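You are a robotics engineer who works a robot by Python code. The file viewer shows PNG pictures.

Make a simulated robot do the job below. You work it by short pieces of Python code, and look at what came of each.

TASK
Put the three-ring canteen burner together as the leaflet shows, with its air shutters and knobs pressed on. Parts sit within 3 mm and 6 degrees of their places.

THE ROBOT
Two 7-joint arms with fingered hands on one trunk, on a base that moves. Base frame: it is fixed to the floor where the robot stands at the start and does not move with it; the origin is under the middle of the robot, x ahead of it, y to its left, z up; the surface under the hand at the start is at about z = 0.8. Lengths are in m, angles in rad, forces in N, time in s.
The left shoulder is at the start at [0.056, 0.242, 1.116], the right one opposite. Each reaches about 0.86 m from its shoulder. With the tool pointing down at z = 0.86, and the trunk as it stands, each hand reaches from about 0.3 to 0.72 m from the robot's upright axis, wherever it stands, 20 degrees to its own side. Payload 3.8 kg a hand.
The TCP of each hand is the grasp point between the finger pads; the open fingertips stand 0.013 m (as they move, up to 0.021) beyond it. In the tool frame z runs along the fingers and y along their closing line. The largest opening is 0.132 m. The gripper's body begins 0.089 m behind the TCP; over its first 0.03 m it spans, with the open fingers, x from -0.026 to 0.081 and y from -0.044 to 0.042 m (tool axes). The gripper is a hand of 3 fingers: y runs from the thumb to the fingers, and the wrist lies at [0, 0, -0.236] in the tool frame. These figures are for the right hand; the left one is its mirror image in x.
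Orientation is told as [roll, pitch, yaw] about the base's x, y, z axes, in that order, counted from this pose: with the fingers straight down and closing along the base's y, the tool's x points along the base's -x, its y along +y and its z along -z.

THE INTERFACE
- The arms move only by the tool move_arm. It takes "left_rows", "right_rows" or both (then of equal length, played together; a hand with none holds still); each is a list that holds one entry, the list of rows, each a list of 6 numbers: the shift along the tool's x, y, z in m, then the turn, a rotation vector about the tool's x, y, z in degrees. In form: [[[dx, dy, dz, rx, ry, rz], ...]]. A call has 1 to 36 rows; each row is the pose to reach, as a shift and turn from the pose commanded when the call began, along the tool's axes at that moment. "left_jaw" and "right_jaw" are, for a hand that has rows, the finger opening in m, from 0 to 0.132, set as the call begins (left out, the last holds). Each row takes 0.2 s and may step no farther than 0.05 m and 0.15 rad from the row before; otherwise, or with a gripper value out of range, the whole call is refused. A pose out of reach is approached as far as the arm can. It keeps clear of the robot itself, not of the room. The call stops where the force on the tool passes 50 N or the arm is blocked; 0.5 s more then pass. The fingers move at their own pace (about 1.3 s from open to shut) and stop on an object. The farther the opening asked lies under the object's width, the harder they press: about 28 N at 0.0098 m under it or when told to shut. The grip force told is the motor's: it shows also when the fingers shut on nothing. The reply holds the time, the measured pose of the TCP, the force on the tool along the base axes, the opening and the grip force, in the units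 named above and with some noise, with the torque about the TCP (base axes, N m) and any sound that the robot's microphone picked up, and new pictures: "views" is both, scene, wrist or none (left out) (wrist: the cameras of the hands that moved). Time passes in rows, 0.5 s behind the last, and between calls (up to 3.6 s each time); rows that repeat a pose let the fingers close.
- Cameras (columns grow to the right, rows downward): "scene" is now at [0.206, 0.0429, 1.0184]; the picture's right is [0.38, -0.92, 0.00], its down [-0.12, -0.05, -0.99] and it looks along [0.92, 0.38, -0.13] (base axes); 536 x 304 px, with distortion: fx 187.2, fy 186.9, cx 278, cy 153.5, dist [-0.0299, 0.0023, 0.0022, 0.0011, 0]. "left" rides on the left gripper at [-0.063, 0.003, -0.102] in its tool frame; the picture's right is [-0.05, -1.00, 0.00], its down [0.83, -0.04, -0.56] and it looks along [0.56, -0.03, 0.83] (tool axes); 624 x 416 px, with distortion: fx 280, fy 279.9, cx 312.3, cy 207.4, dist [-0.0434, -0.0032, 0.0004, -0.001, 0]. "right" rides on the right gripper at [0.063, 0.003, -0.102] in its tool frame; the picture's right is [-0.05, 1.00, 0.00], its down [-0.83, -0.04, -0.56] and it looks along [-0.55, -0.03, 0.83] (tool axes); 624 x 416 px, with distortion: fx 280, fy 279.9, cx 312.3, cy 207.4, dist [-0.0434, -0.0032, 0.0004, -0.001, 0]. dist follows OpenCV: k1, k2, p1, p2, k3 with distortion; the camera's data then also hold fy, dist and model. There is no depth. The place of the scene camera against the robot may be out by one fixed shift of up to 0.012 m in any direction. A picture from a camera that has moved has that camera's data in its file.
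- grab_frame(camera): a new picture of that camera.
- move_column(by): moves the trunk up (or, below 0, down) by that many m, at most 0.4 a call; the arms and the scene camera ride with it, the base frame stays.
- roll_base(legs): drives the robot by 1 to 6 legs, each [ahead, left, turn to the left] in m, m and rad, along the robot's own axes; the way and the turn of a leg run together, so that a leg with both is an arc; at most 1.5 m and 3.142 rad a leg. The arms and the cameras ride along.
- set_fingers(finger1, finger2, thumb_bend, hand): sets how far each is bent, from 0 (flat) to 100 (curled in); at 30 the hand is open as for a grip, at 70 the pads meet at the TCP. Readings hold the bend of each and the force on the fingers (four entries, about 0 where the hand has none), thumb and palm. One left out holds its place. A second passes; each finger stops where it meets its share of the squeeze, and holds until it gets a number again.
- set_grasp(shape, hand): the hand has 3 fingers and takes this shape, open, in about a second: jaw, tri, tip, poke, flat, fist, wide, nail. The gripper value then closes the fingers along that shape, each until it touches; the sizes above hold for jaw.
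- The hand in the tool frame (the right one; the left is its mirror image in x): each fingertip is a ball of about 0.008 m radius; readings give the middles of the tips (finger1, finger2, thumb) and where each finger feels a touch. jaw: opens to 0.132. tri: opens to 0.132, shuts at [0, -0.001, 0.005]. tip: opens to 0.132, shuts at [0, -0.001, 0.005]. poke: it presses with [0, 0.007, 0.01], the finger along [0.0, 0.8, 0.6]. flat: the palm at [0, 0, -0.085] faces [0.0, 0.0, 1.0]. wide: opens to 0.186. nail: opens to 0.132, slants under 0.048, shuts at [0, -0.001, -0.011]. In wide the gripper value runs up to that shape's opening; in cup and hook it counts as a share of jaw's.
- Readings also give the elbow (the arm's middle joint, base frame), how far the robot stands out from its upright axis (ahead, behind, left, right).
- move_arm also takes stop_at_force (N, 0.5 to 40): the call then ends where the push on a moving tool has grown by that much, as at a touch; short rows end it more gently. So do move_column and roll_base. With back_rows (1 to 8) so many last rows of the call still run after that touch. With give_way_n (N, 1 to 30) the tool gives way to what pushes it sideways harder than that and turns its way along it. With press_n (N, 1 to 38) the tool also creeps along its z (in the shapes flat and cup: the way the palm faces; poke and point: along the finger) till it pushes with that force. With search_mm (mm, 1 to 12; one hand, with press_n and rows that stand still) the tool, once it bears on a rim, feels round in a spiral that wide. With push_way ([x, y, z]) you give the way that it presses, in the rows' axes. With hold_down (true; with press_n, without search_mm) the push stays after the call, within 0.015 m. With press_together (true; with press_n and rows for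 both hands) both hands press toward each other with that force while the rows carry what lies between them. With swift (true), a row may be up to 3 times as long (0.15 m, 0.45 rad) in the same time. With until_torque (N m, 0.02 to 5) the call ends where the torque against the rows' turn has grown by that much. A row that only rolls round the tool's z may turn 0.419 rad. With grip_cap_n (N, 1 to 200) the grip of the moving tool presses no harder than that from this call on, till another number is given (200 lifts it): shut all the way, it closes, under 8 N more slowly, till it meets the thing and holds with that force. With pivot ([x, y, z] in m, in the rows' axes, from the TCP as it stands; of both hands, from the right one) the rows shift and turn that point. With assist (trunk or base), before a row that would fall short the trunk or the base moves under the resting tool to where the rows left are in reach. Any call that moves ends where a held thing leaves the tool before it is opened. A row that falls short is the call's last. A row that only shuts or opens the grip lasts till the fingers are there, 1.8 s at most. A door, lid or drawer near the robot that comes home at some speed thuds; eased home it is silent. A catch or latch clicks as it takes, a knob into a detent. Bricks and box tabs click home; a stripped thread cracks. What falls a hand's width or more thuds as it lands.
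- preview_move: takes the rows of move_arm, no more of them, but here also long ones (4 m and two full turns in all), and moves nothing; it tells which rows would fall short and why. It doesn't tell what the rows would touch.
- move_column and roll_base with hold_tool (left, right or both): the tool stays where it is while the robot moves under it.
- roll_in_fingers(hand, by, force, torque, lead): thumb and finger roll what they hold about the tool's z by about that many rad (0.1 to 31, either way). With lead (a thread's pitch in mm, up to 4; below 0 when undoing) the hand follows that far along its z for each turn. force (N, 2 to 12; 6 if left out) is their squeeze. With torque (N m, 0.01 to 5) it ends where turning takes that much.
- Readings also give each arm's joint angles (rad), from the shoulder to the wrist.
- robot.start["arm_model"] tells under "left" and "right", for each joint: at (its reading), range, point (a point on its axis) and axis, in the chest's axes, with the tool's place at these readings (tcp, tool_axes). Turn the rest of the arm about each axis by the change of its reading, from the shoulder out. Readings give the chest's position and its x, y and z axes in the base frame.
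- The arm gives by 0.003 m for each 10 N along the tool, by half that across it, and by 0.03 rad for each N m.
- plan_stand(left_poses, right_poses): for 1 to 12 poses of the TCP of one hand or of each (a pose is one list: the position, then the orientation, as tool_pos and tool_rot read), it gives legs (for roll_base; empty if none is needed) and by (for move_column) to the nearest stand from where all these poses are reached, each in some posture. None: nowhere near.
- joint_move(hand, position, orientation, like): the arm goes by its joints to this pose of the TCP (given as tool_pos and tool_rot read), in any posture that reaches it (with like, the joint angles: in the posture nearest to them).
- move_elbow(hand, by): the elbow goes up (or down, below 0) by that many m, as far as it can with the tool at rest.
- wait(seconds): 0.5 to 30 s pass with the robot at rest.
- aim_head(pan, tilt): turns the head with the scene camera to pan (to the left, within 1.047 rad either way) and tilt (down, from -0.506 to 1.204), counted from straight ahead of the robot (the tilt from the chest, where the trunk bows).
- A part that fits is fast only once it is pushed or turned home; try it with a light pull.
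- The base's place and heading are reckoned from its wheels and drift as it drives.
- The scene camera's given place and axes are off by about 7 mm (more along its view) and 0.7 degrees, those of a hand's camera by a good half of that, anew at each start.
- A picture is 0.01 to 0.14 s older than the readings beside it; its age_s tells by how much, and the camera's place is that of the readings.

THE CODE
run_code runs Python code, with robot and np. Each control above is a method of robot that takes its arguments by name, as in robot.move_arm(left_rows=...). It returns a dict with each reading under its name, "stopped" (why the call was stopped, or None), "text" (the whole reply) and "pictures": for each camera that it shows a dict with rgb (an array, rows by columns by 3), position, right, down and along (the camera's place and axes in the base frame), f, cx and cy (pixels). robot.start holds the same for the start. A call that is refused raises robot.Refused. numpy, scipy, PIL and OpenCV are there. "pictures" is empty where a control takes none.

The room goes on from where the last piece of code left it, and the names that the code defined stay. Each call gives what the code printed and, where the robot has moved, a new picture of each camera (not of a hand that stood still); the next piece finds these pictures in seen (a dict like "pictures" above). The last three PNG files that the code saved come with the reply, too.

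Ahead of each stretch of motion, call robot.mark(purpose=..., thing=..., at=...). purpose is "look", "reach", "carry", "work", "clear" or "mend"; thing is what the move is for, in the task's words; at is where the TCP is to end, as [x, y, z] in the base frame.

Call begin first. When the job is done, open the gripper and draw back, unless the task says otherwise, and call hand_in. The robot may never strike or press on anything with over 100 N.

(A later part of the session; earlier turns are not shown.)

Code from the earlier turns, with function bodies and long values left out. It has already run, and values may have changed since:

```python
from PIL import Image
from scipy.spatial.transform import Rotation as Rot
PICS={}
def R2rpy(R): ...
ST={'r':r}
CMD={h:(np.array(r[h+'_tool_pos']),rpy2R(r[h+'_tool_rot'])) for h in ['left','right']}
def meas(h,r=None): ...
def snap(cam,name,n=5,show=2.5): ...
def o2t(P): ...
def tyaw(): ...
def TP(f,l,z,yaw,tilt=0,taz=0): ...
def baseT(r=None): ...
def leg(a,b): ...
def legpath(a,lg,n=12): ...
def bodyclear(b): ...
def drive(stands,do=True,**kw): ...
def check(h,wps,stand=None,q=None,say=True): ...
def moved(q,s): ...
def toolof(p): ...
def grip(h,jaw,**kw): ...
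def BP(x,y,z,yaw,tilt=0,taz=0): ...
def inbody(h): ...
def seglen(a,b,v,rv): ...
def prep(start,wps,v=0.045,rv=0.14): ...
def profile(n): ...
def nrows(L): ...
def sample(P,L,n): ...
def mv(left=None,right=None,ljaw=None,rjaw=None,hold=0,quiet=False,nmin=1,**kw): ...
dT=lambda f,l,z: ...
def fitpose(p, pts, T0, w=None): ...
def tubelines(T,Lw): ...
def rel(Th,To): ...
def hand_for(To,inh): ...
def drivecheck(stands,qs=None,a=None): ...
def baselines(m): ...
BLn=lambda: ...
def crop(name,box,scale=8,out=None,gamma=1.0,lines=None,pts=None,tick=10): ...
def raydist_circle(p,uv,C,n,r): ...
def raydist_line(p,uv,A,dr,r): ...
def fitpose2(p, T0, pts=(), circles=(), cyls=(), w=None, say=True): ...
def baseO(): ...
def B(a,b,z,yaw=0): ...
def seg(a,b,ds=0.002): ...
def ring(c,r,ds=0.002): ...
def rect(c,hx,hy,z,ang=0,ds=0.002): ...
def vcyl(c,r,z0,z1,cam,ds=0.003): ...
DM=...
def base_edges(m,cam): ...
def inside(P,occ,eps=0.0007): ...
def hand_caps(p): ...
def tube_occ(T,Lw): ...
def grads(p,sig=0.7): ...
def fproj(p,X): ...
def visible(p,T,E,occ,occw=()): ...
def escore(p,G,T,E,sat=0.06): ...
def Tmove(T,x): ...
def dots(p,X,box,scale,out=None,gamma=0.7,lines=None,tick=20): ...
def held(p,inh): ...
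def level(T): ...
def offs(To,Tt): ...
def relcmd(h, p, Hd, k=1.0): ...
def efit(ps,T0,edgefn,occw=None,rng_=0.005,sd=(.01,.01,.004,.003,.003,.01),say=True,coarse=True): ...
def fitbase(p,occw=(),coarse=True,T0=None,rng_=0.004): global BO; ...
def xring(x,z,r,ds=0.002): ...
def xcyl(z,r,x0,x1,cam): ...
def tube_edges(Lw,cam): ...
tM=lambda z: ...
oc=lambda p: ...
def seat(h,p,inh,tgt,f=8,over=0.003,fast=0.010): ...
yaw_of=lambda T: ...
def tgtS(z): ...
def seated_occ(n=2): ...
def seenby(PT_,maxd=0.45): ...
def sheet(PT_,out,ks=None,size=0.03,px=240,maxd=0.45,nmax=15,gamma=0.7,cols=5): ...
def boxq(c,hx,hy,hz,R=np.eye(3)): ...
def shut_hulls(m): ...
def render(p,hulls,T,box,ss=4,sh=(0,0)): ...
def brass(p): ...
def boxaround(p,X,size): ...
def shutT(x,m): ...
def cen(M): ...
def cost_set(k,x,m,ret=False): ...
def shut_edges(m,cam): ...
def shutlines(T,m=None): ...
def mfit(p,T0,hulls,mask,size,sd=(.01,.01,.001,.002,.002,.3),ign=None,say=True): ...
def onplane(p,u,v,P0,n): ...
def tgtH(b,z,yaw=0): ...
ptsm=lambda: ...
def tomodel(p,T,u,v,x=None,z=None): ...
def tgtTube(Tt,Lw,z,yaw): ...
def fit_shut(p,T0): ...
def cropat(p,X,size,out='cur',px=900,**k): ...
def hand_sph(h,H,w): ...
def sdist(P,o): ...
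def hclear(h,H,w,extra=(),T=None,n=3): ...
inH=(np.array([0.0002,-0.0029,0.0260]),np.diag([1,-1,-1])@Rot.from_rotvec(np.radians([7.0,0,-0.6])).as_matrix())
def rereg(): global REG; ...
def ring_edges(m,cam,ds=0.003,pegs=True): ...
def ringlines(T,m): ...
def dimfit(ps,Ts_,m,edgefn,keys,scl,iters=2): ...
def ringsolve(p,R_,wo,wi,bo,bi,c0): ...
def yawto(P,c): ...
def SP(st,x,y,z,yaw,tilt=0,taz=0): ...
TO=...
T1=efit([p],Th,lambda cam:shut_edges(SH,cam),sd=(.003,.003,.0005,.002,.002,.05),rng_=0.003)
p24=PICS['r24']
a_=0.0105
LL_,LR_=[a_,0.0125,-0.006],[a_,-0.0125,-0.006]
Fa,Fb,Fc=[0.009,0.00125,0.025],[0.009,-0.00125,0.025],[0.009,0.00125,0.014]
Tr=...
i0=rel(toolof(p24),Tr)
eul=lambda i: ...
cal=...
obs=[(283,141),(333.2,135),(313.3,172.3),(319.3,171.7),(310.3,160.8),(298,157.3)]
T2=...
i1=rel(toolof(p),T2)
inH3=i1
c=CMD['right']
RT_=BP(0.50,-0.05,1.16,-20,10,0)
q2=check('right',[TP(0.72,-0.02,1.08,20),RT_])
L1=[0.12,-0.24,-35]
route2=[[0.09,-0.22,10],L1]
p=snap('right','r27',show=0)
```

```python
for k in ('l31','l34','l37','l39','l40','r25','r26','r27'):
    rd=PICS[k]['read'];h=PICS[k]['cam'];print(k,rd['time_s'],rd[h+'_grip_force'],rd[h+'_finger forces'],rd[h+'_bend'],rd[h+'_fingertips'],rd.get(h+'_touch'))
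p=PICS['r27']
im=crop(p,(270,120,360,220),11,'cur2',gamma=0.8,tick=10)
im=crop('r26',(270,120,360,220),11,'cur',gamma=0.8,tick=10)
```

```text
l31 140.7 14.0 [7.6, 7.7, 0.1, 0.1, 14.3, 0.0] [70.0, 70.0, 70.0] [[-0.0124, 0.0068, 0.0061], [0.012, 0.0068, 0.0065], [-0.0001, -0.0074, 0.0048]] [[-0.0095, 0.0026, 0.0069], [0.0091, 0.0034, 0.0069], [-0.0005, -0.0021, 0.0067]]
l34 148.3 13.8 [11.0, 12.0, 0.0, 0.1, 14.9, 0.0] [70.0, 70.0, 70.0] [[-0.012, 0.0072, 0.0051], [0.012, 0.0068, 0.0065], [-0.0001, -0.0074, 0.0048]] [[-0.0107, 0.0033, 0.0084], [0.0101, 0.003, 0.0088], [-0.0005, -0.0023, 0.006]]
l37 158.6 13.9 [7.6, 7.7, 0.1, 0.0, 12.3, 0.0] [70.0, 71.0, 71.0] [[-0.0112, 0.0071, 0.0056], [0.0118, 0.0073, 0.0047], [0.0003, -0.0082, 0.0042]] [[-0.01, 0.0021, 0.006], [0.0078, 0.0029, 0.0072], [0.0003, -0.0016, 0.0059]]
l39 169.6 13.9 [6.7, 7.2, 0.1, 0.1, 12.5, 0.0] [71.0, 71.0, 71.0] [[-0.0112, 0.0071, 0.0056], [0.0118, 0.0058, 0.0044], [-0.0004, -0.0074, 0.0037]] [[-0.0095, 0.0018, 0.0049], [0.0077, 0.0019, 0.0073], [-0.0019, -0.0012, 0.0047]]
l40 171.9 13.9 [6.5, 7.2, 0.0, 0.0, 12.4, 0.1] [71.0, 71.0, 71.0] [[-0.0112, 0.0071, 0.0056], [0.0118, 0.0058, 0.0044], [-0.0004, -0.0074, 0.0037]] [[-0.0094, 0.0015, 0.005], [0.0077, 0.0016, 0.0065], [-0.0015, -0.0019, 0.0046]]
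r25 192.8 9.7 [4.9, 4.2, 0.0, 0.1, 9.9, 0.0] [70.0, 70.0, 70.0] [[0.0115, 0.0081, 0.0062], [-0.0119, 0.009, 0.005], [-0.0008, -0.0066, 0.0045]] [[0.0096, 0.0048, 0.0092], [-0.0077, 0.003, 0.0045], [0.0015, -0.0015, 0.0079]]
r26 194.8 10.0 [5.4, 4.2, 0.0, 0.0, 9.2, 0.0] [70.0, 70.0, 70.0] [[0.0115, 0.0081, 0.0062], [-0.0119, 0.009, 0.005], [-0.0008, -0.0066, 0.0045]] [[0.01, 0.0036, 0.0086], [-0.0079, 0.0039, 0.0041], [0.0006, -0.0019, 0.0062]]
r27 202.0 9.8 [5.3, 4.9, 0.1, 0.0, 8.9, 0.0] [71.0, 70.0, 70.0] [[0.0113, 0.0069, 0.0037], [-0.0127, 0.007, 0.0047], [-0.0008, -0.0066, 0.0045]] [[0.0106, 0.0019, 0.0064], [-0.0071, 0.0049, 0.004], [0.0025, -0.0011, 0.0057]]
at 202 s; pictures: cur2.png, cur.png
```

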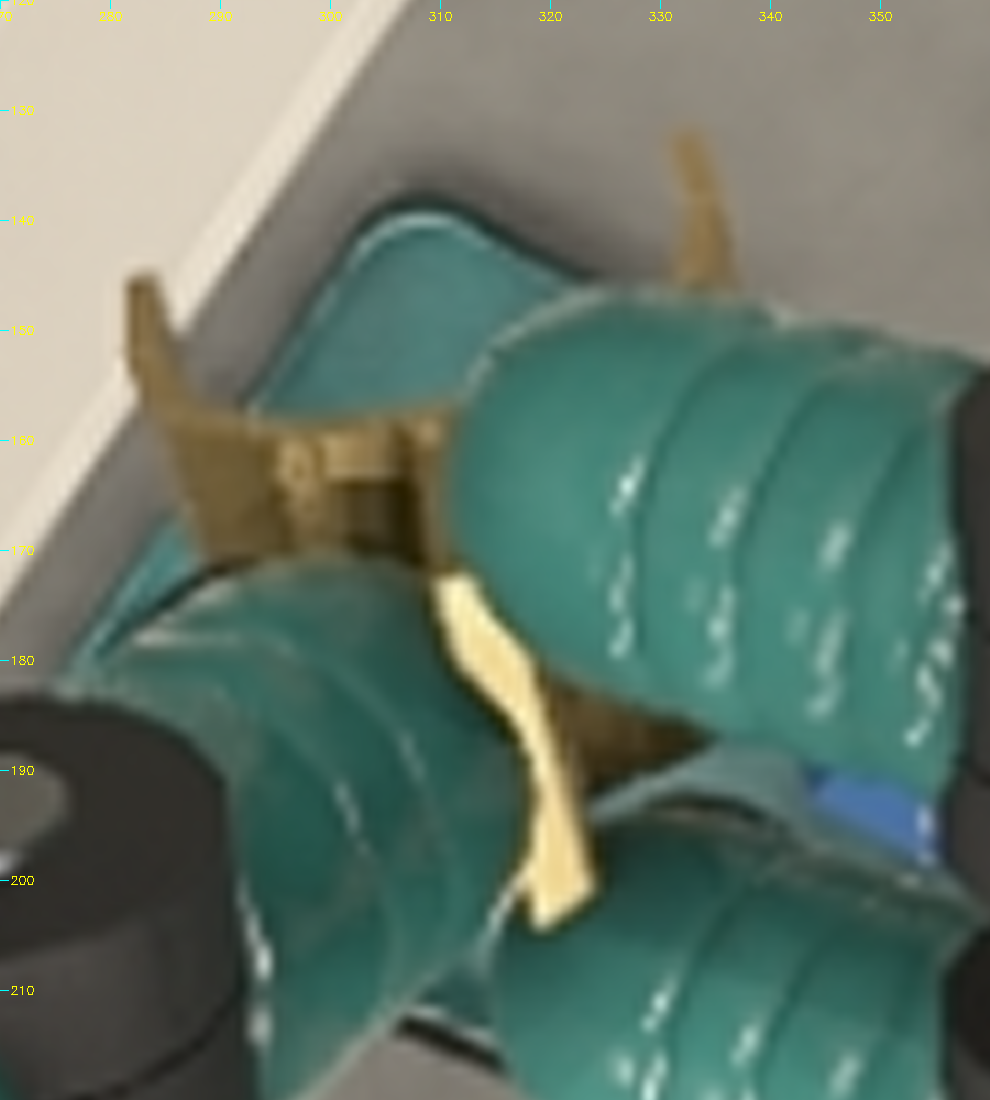

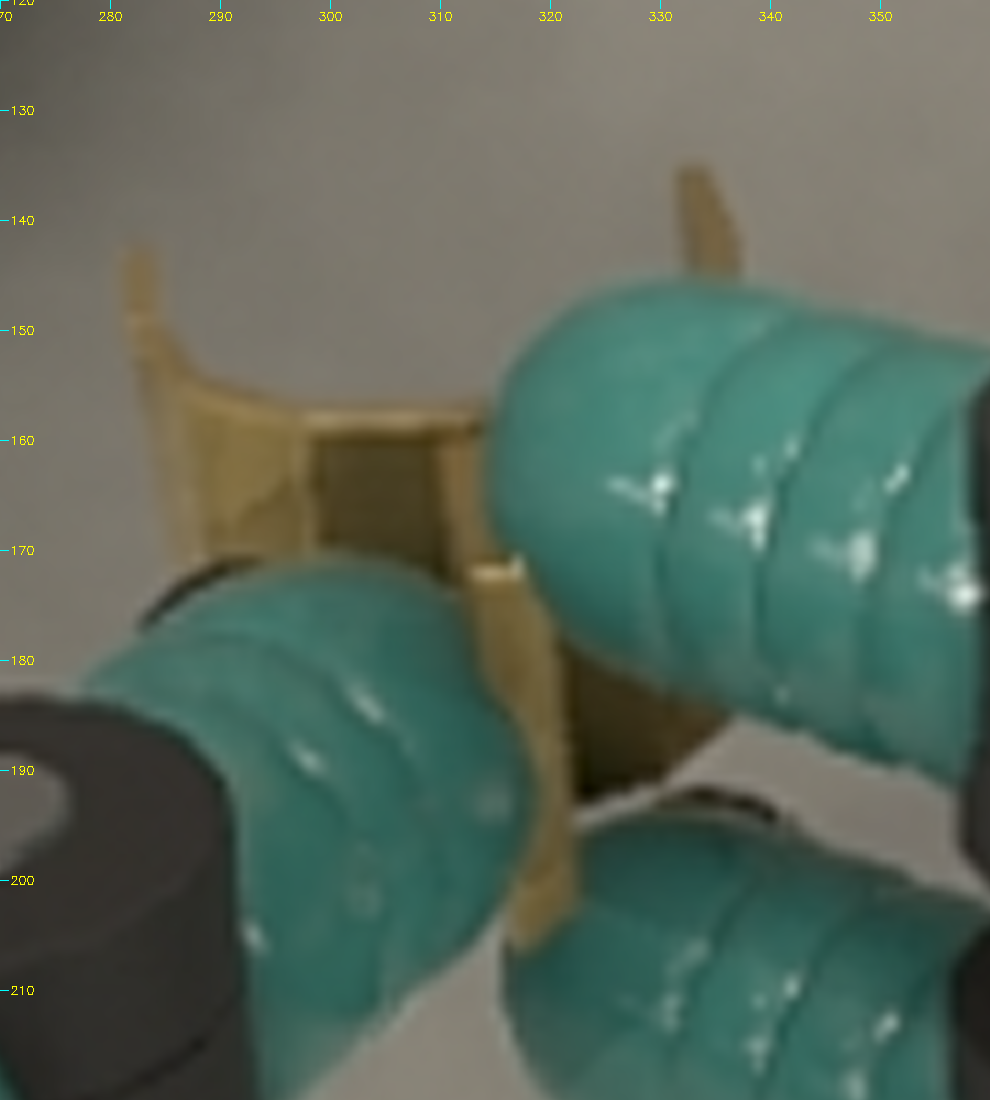

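```python
TO_T=(o2t(TO[0]),yaw_of(TO))
A_=[0.055,-0.14,5];W3=[0.07,0.22,5];route3=[[0.045,0.12,5],W3]
qL=ST['r']['left_joint angles'];qR=ST['r']['right_joint angles']
drive([A_]+route3,do=False);drivecheck([A_],{'left':qL,'right':qR})
low=(0.385,0.085,0.965,-8)
q2=check('right',[SP(A_,*low)],stand=A_,q=qR);drivecheck(route3,{'left':qL,'right':q2},a=A_)
check('right',[TP(0.442,0.351,0.86,-10)],stand=W3,q=q2)
print(np.array([bodyclear(q) for q in legpath(baseT(),leg(baseT(),A_))]).min(0))
```

```text
leg [-0.088  0.076  0.685] min clearance table, mailer [0.112 0.077]
leg [0.013 0.26  0.   ] min clearance table, mailer [0.195 0.041]
leg [0.034 0.097 0.   ] min clearance table, mailer [0.18  0.038]
arms on the drive: {('left', 'leaflet'): (0.09, 'hand'), ('right', 'leaflet'): (0.082, 'tips')}
right err max 0.0000/0.000 end 0.0000 q [ 1.7   0.34 -1.28  1.56  1.58 -1.56  0.12] elbowT [ 0.421 -0.321  1.203] {'leaflet': (0.093, 'elbow')}
arms on the drive: {('right', 'leaflet'): (0.093, 'elbow'), ('left', 'leftwall'): (0.06, 'elbow')}
right err max 0.0000/0.000 end 0.0000 q [ 1.56  0.24 -1.41  1.47  1.43 -1.42  0.23] elbowT [0.428 0.056 1.144] {}
[0.112 0.077]
at 202 s; pictures: none, as the robot has not moved
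```

```python
robot.mark(purpose='carry',thing='air shutter',at=list(map(float,B(-0.134,0,0.0455)[0])))
c=CMD['right'];r=mv(right=[(c[0],c[1])],grip_cap_n=3,quiet=True);print(r['right_grip_force'],r['right_finger forces'],r['right_touch'])
p=snap('right','r28',show=0,n=2)
r=drive([A_])
r=mv(right=[BP(*low)])
p=snap('right','r29',show=0,n=2)
im=np.hstack([crop(k,(270,120,360,220),7,None,gamma=0.8,tick=10) for k in ('r28','r29')]);Image.fromarray(im).save('cur.png')
```

```text
3.2 [2.7, 2.5, 0.1, 0.0, 3.7, 0.0] [[0.0108, 0.0017, 0.0061], [-0.0066, 0.0053, 0.0044], [0.0019, -0.0002, 0.0046]]
leg [-0.089  0.077  0.685] min clearance table, mailer [0.112 0.077]
t 205.0 stopped: None | base [0.0748, -0.1255, 0.259] chest [0.0578, -0.1319, 1.1839]
left pos [0.4487, 0.2525, 0.9989] rot [1.000e-01 2.000e-01 1.249e+02] F [-0.2, -0.2, -0.3] M [0.01, 0.01, 0.01] w 0.017 g 0.0 q [1.236, 1.155, -0.841, 1.772, -1.59, 1.765, 1.211] elb [0.1929, 0.3931, 1.1771]
right pos [0.5732, -0.0479, 1.1602] rot [ 3.4 -9.6 -5.3] F [-0.2, 0.4, 0.2] M [-0.02, -0.01, 0.02] w 0.0002 g 3.0 q [1.901, 0.712, -1.124, 1.422, 1.672, -1.775, -0.082] elb [0.4649, -0.3358, 1.3061]
  >> right_touch: [[0.0097, 0.0006, 0.007], [-0.0071, 0.0051, 0.0049], [0.002, -0.0004, 0.0052]]
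stand (table coords) [ 0.058 -0.139  5.339]
t 207.1 stopped: None | base [0.0746, -0.1254, 0.259] chest [0.0571, -0.1308, 1.1843]
right pos [0.4233, 0.0583, 0.9661] rot [0.2 0.2 6.9] F [-0.3, 0.4, -0.7] M [-0.01, 0.02, 0.03] w 0.0002 g 3.1 q [1.686, 0.342, -1.267, 1.552, 1.573, -1.573, 0.113] elb [0.4628, -0.2396, 1.2009]
  >> right_touch: [[0.0099, 0.0009, 0.0061], [-0.0072, 0.0051, 0.0045], [0.002, -0.0005, 0.0056]]
  >> right joints allow a turn about the tool's z of: [2.793, -2.967]
  T [ 0.4325 -0.0154  0.9661] err [-0.0019  0.003   0.0011] elbowT [ 0.422 -0.316  1.201] ff [1.3, 1.7, 0.0, 0.0, 2.4, 0.0]
at 207 s; pictures: scene, right, left, cur.png
```

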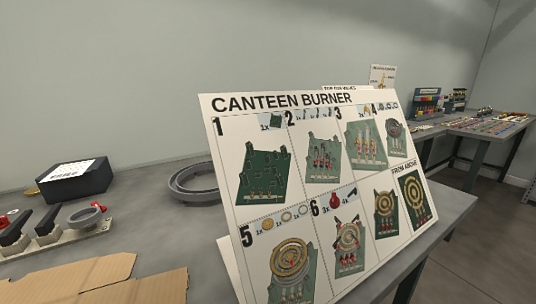

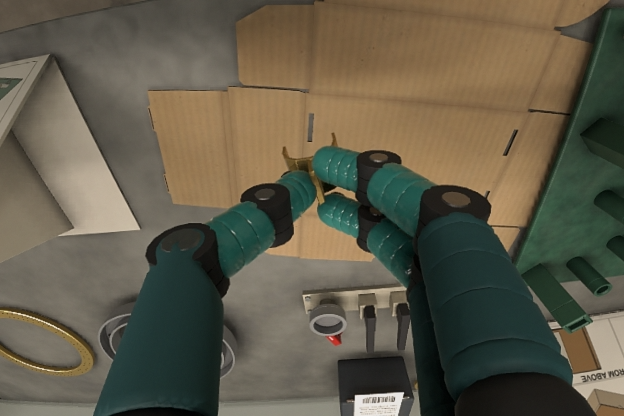

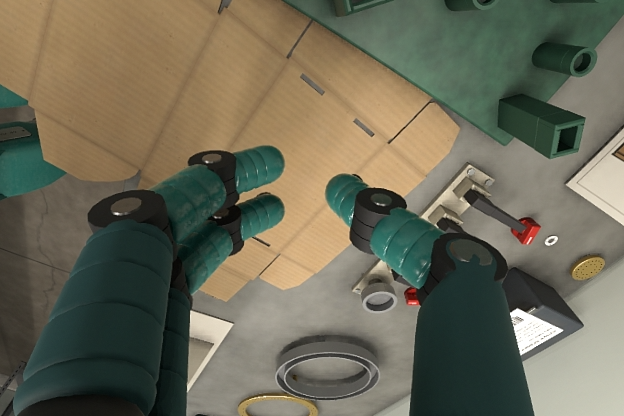

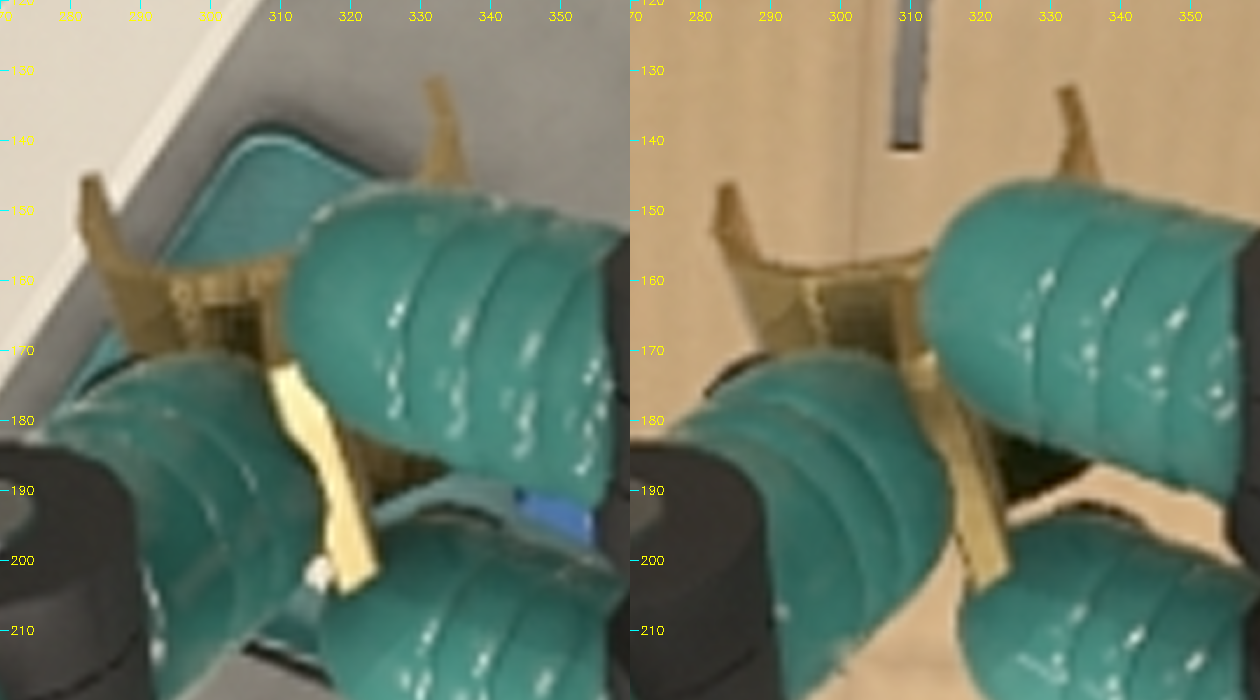

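```python
r=drive(route3)
p=snap('right','r30',show=0)
BO=baseO();fitbase(p,seated_occ(3),rng_=0.012);rereg()
im=dots(p,efit.items[0][1],(0,0,624,416),2,'cur',tick=50)
im=crop(p,(270,120,360,220),11,'cur2',gamma=0.8,tick=10)
```

```text
leg [ 0.01   0.259 -0.006] min clearance table, mailer [0.192 0.04 ]
leg [0.034 0.097 0.   ] min clearance table, mailer [0.18  0.038]
t 211.4 stopped: None | base [0.0307, 0.2258, 0.248] chest [0.0117, 0.2205, 1.1836]
left pos [0.4066, 0.5996, 0.9984] rot [1.000e-01 2.000e-01 1.243e+02] F [0.3, -1.1, -0.3] M [0.02, -0.01, 0.03] w 0.017 g 0.1 q [1.236, 1.154, -0.841, 1.772, -1.59, 1.765, 1.211] elb [0.1482, 0.7431, 1.1785]
right pos [0.3784, 0.4053, 0.9656] rot [0.2 0.1 6.4] F [-0.3, 0.3, 0.6] M [-0.03, -0.02, 0.0] w 0.0002 g 2.9 q [1.686, 0.342, -1.267, 1.552, 1.573, -1.573, 0.113] elb [0.419, 0.1069, 1.2]
  >> right_touch: [[0.0104, 0.0014, 0.0046], [-0.0075, 0.0052, 0.0049], [0.002, 0.0001, 0.0049]]
stand (table coords) [0.073 0.215 4.709]
efit n 830 score 0.722 shift mm [ 1.   6.1 -0.2] rot deg [-0.06  0.    0.41]
REG [ 0.0025 -0.0047 -0.0043] stand [0.071 0.212 4.295]
at 211 s; pictures: scene, right, left, cur.png, cur2.png
```

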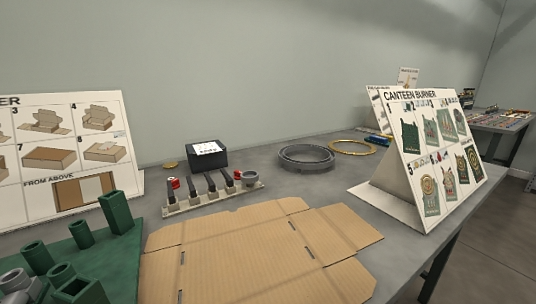

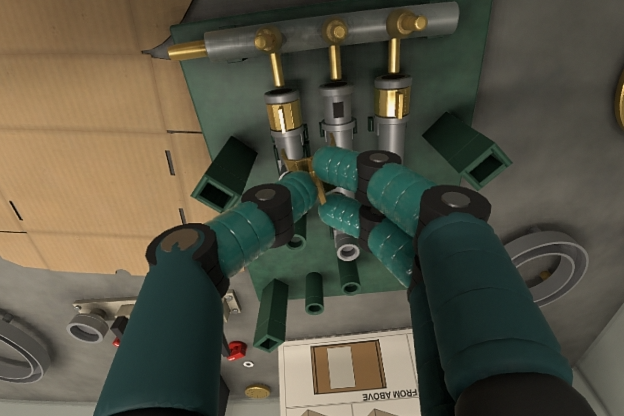

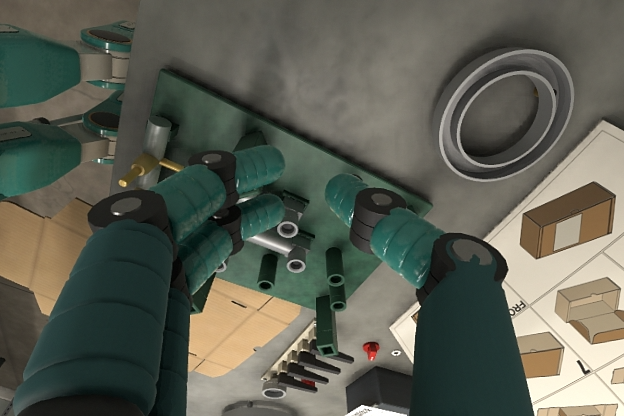

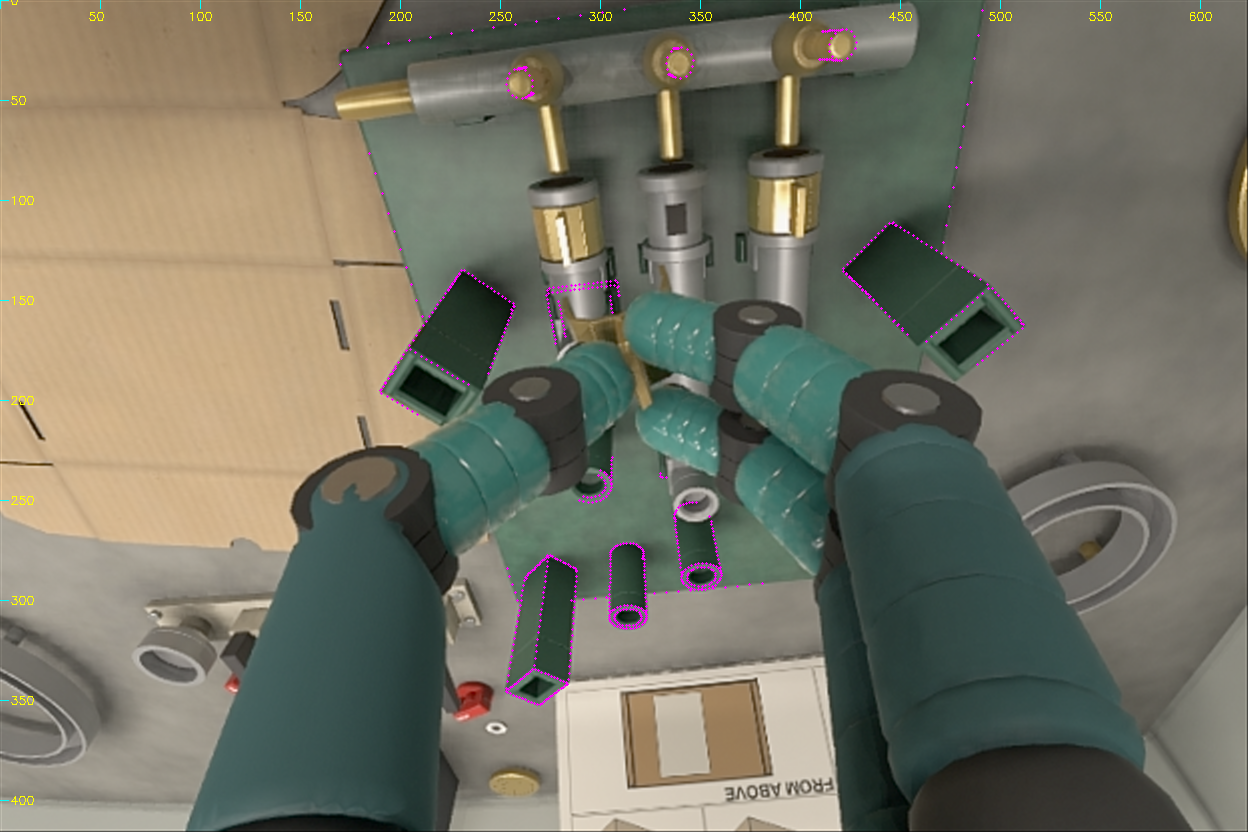

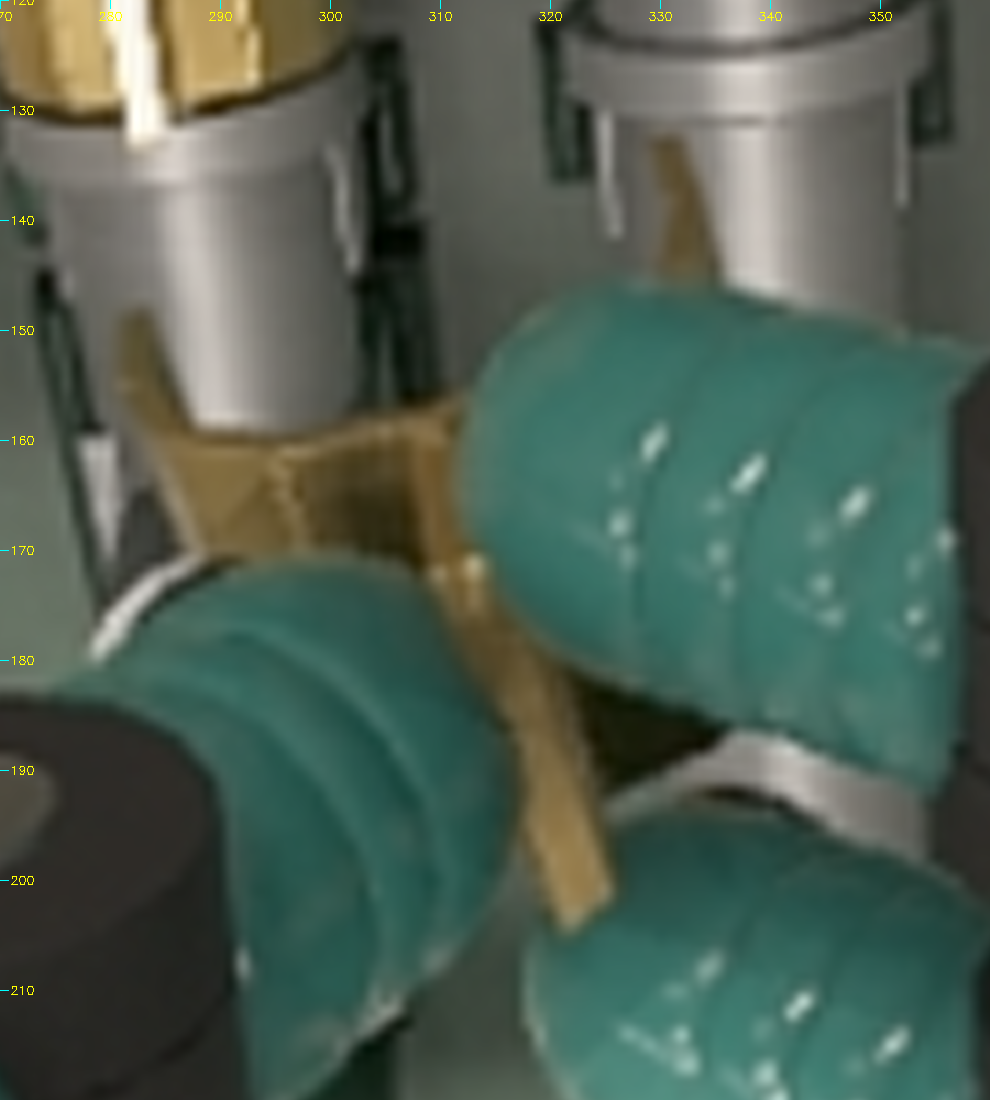

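```python
obs=[(282.3,148.2),(330.7,132.3),(308.5,172.3),(314.2,170.7),(307,160),(295,161)]
T2=fitpose2(p,held(p,inH3),pts=list(zip(cal,obs))+[([-0.009,0.00125,0.025],(321,205))],cyls=[([0,-0.00125,0.025],[1,0,0],0.0,[(325.7,200.5)]),([0,0.00125,0.025],[1,0,0],0.0,[(318,196)])],w=[.002,.003,.001,.2,.1,.3])
inH3=rel(toolof(p),T2);print(inH3[0].round(4),eul(inH3))
im=crop(p,(270,120,360,220),9,'cur2',gamma=0.8,tick=10,lines=shutlines(T2))
BO=level(BO)
def tgtH(b,z,yaw=0): return B(-0.1333,b,0.019+z,yaw)
Hs=hand_for(tgtH(0,0,180),inH3);print(o2t(Hs[0]),np.degrees(R2rpy(Hs[1]))-[0,0,tyaw()])
fins=[('box',np.array([-0.1333,b]),0,0.009,0.00125,0,0.044) for b in(-0.044,0.044)]+[('cyl',np.array([DM['F3a'],-0.044]),0.011,0,0.048)]
print(hclear('right',Hs,0.016,fins));check('right',[(Hs[0]+[0,0,0.03],Hs[1]),Hs])
```

```text
px [ 0.3  0.  -0.3 -0.4 -0.1 -0.1  0.4 -0.5  0.2  1.3 -0.3 -0.8  0.3  0.2
  0.3  0.2] sd [0.0003 0.0002 0.0007 0.0076 0.0088 0.0092]
[ 0.0012 -0.      0.0284] [ 3.5 -2.4 15.3]
[0.44150791 0.34940086 0.86339378] [  3.78753991  -1.88540564 -15.46123951]
[(9.4, 'th0', 'box', [-0.133, -0.044]), (12.5, 'f+0', 'box', [-0.133, 0.044]), (24.4, 'th1', 'cyl', [-0.186, -0.044])]
right err max 0.0000/0.000 end 0.0000 q [ 1.54  0.26 -1.4   1.52  1.36 -1.39  0.36] elbowT [0.424 0.04  1.142] {}
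at 211 s; pictures: cur2.png
```

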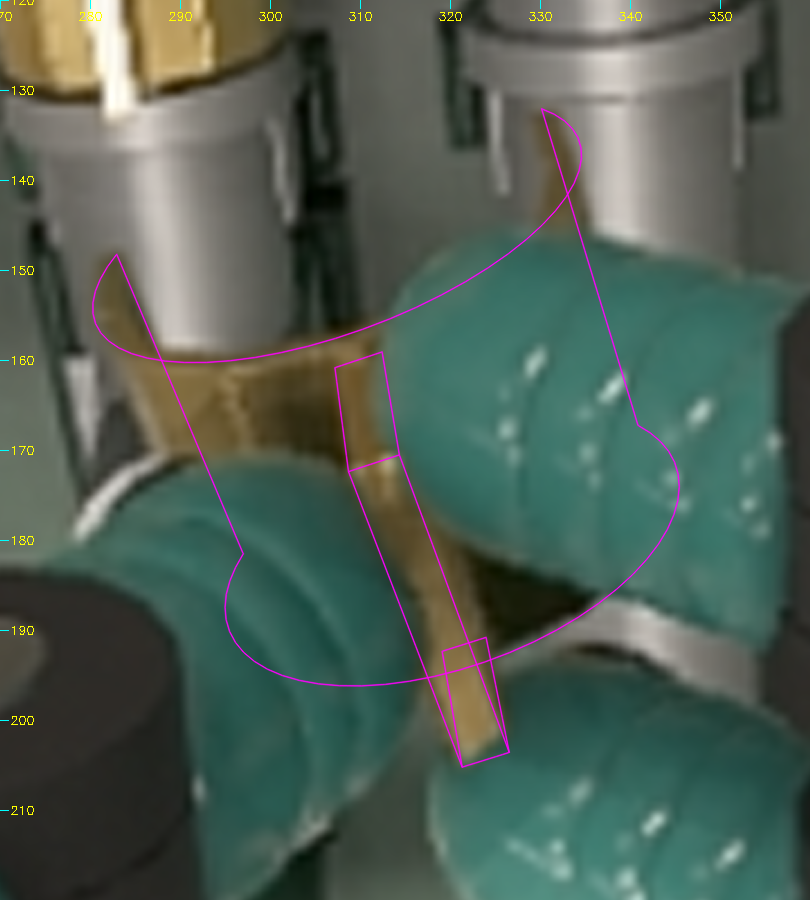

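```python
Hh=relcmd('right',p,hand_for(tgtH(0,0.019,180),inH3),k=0.5)
r=mv(right=[(Hh[0]+[0,0,0.04],Hh[1]),(Hh[0]+[0,0,0.012],Hh[1],0.02),(*Hh,0.005)])
p=snap('right','r31',show=0)
fitbase(p,seated_occ(3),rng_=0.004)
print(offs(held(p,inH3),tgtH(0,0,180)))
im=crop(p,(250,100,380,220),8,'cur',gamma=0.8,lines=shutlines(held(p,inH3))+[(l,(0,255,255)) for l in tubelines(B(0.0007,0,0),0.134)],tick=10)
im=crop(p,(270,120,360,220),11,'cur2',gamma=0.8,tick=10)
```

```text
t 213.0 stopped: None | base [0.0308, 0.226, 0.248] chest [0.0117, 0.2203, 1.1836]
right pos [0.3725, 0.4249, 0.8822] rot [ 4.  -1.8 -5.5] F [-0.6, 0.1, -0.3] M [0.0, 0.01, 0.0] w 0.0002 g 3.6 q [1.562, 0.269, -1.365, 1.534, 1.382, -1.424, 0.356] elb [0.4074, 0.1165, 1.1488]
  >> right_touch: [[0.0097, 0.0007, 0.0052], [-0.0075, 0.0053, 0.0053], [0.0017, 0.0002, 0.0052]]
  >> right joints allow a turn about the tool's z of: [2.967, -3.316]
  T [0.4418 0.3494 0.8822] err [ 0.0009  0.0007 -0.0007] elbowT [0.423 0.04  1.149] ff [1.7, 1.8, 0.0, 0.1, 2.7, 0.0]
efit n 762 score 0.667 shift mm [-0.2 -1.   0. ] rot deg [-0.11  0.11  0.03]
(array([-1.4, -0.1, 18.3]), array([-0.2, -0.1,  0.1]))
at 213 s; pictures: scene, right, cur.png, cur2.png
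```

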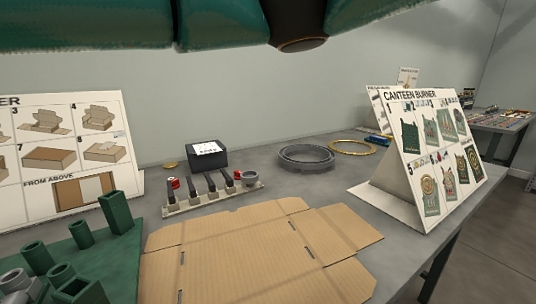

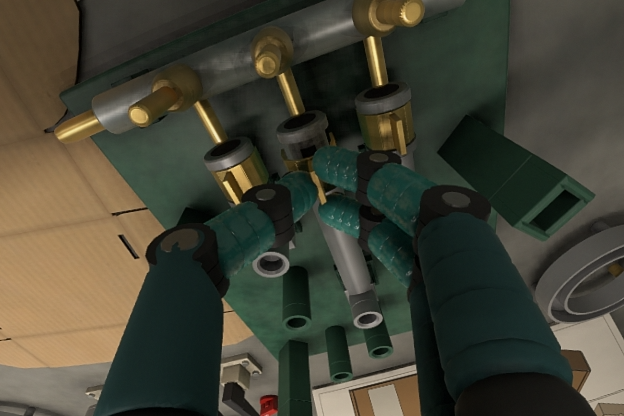

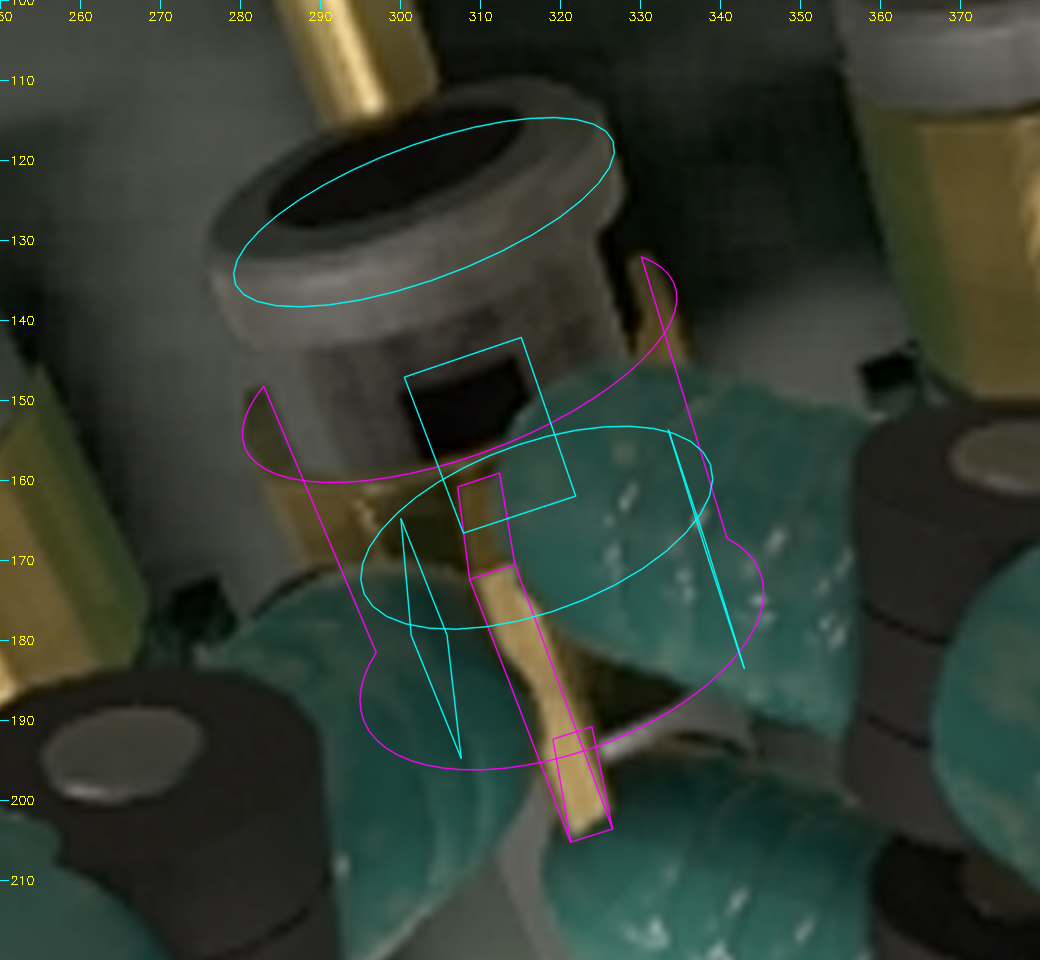

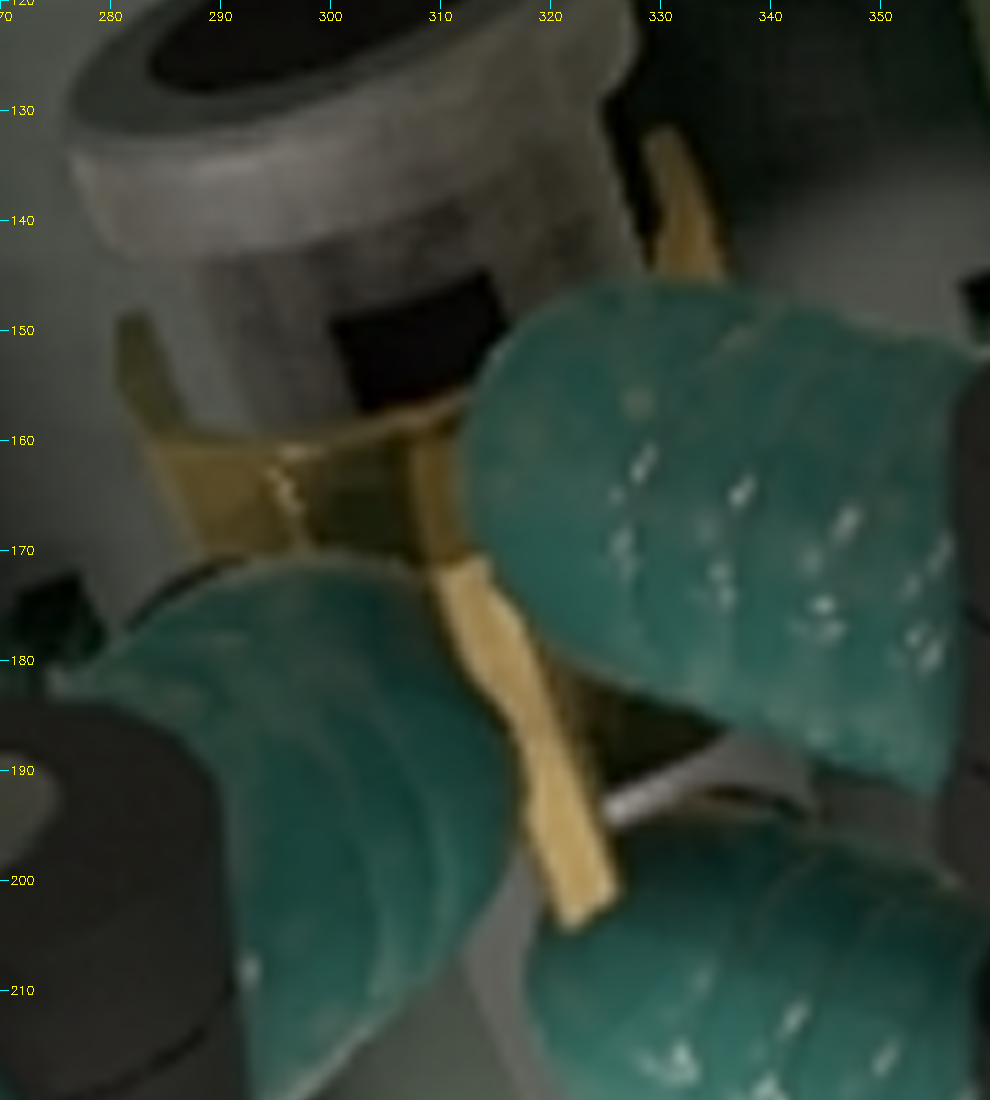

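```python
robot.mark(purpose='work',thing='air shutter',at=list(map(float,meas('right')[0]-[0,0,0.019])))
c=CMD['right'];z0=meas('right')[0][2];d=BO[1]@[0.0004,-0.0003,0]
r=mv(right=[(c[0]+d-[0,0,0.009],c[1],0.004)],stop_at_force=5,quiet=True);print(r['stopped'],r['right_wrist_force'],r['right_finger forces'],z0-meas('right')[0][2])
if not r['stopped']:
    r=mv(right=[(c[0]+d-[0,0,0.0245],c[1],0.003)],stop_at_force=14,grip_cap_n=9)
    print('went',z0-meas('right')[0][2])
p=snap('right','r32',show=0)
fitbase(p,seated_occ(3),rng_=0.002)
print(offs(held(p,inH3),tgtH(0,0,180)))
im=crop(p,(250,100,380,220),8,'cur',gamma=0.8,lines=shutlines(B(-0.132,0,0.019)),tick=10)
```

```text
None [-0.2, 0.2, 0.0] [1.5, 1.7, 0.0, 0.0, 2.7, 0.1] 0.008199999999999985
t 215.7 stopped: None | base [0.0308, 0.226, 0.248] chest [0.0112, 0.22, 1.1837]
right pos [0.3736, 0.4257, 0.8616] rot [ 4.  -2.1 -5.4] F [0.3, 0.9, 11.5] M [0.07, -0.15, 0.03] w 0.0002 g 8.6 q [1.529, 0.255, -1.389, 1.515, 1.344, -1.395, 0.351] elb [0.4081, 0.117, 1.1414]
  >> right_touch: [[0.01, 0.0016, 0.0055], [-0.0118, 0.0051, 0.0126], [0.0026, -0.0026, 0.0082]]
  >> right joints allow a turn about the tool's z of: [2.967, -3.316]
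  T [0.443  0.35   0.8616] err [0.0015 0.0017 0.0032] elbowT [0.424 0.04  1.141] ff [4.7, 15.6, 0.0, 0.1, 7.7, 0.1]
went 0.02059999999999995
efit n 730 score 0.642 shift mm [-0.9  0.2  0.6] rot deg [-0.16 -0.01 -0.01]
(array([-2.3, -1.2, -2.6]), array([-0.6,  0.3,  0.1]))
at 216 s; pictures: scene, right, cur.png
```

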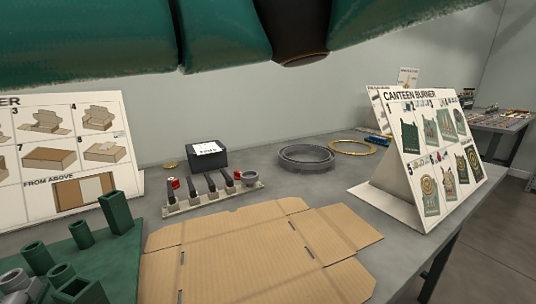

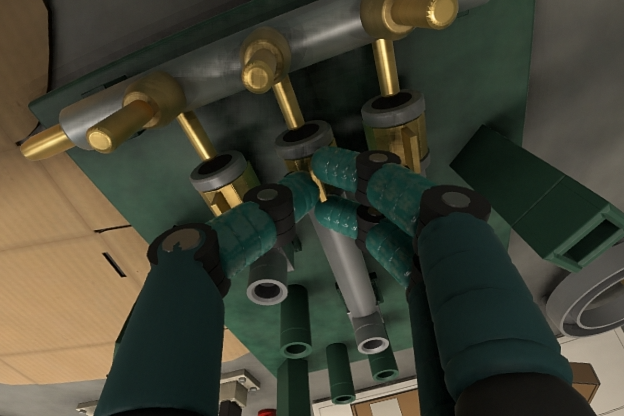

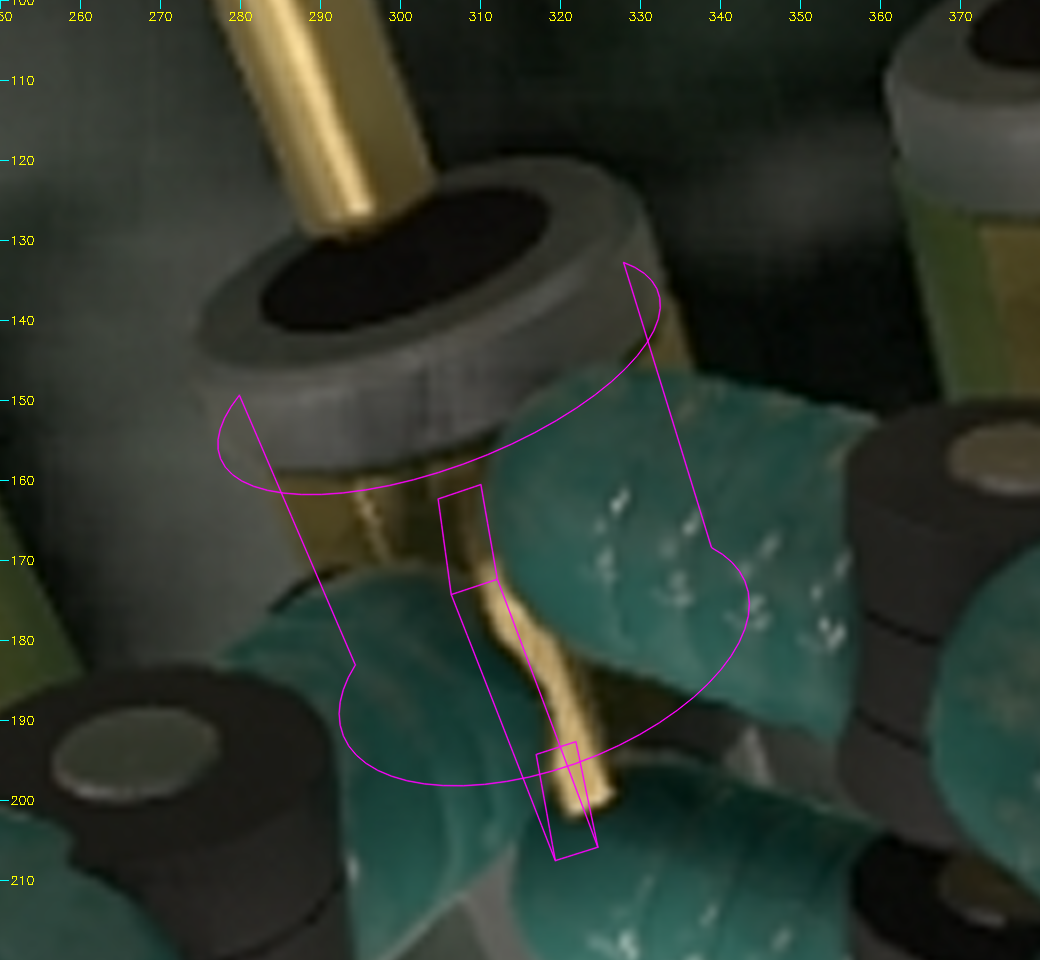

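```python
tp,tR=meas('right');tips_=np.array(ST['r']['right_fingertips'])@tR.T+tp
print('tips rel tube axis',((tips_-B(-0.1325,0,0.019)[0])@BO[1]).round(4))
c=CMD['right'];piv=tips_[1]+(c[0]-tp);Rq=Rot.from_rotvec(BO[1][:,1]*np.radians(-5)).as_matrix()
H=(piv+Rq@(c[0]-piv)-[0,0,0.0015],Rq@c[1])
print(hclear('right',(tips_[1]+Rq@(tp-tips_[1]),Rq@tR),0.016,fins))
r=mv(right=[(*H,0.003)],stop_at_force=12,grip_cap_n=14,hold=1)
p=snap('right','r33',show=0)
im=crop(p,(250,100,380,220),8,'cur',gamma=0.8,tick=10)
```

```text
tips rel tube axis [[-0.0075  0.0093  0.0217]
 [ 0.0148  0.0032  0.023 ]
 [ 0.0014 -0.0058  0.0218]]
[(7.2, 'th0', 'box', [-0.133, -0.044]), (9.0, 'f+0', 'box', [-0.133, 0.044]), (22.2, 'th1', 'cyl', [-0.186, -0.044])]
t 217.4 stopped: None | base [0.0307, 0.226, 0.248] chest [0.0104, 0.2193, 1.1844]
right pos [0.3714, 0.4261, 0.8591] rot [ 5.2 -6.5 -5.6] F [-3.4, 0.0, 12.6] M [0.0, -0.03, 0.01] w 0.0002 g 14.2 q [1.552, 0.253, -1.435, 1.578, 1.272, -1.381, 0.438] elb [0.4078, 0.1175, 1.1459]
  >> right_touch: [[0.0087, 0.0018, 0.0067], [-0.0102, 0.0042, 0.0101], [0.0026, -0.003, 0.0078]]
  >> right joints allow a turn about the tool's z of: [3.142, -3.491]
  >> heard: snap
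  T [0.4409 0.3507 0.8591] err [-0.0005  0.0021  0.0034] elbowT [0.424 0.04  1.146] ff [8.7, 11.8, 0.0, 0.0, 14.6, 0.0]
at 217 s; pictures: scene, right, cur.png
```

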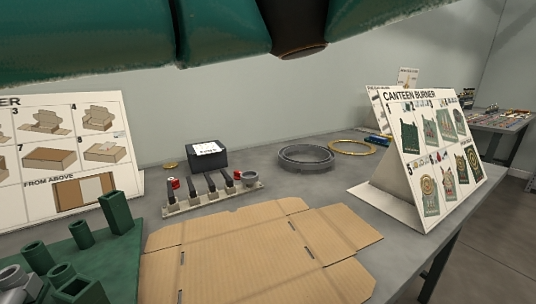

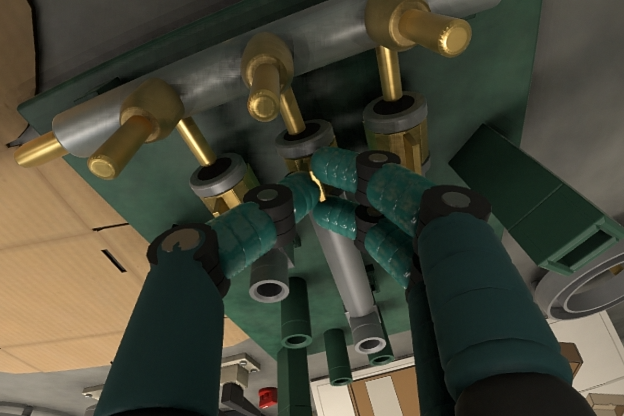

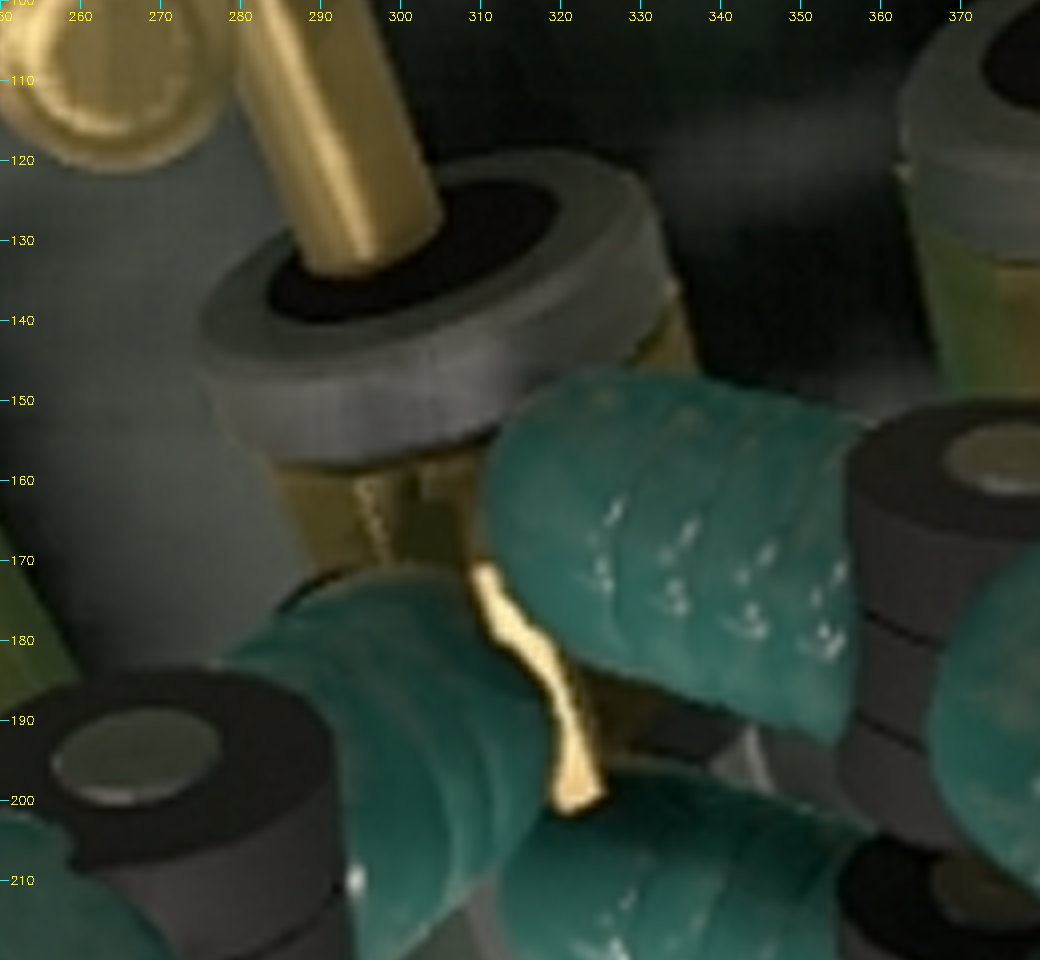

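```python
sheet([0.7066,-0.025,0.828],'o1',size=0.05,px=300,cols=4,nmax=12,maxd=0.42)
im=crop('l42',(0,0,624,416),2,'cur',tick=50)
```

```text
at 217 s; pictures: o1.png, cur.png
```

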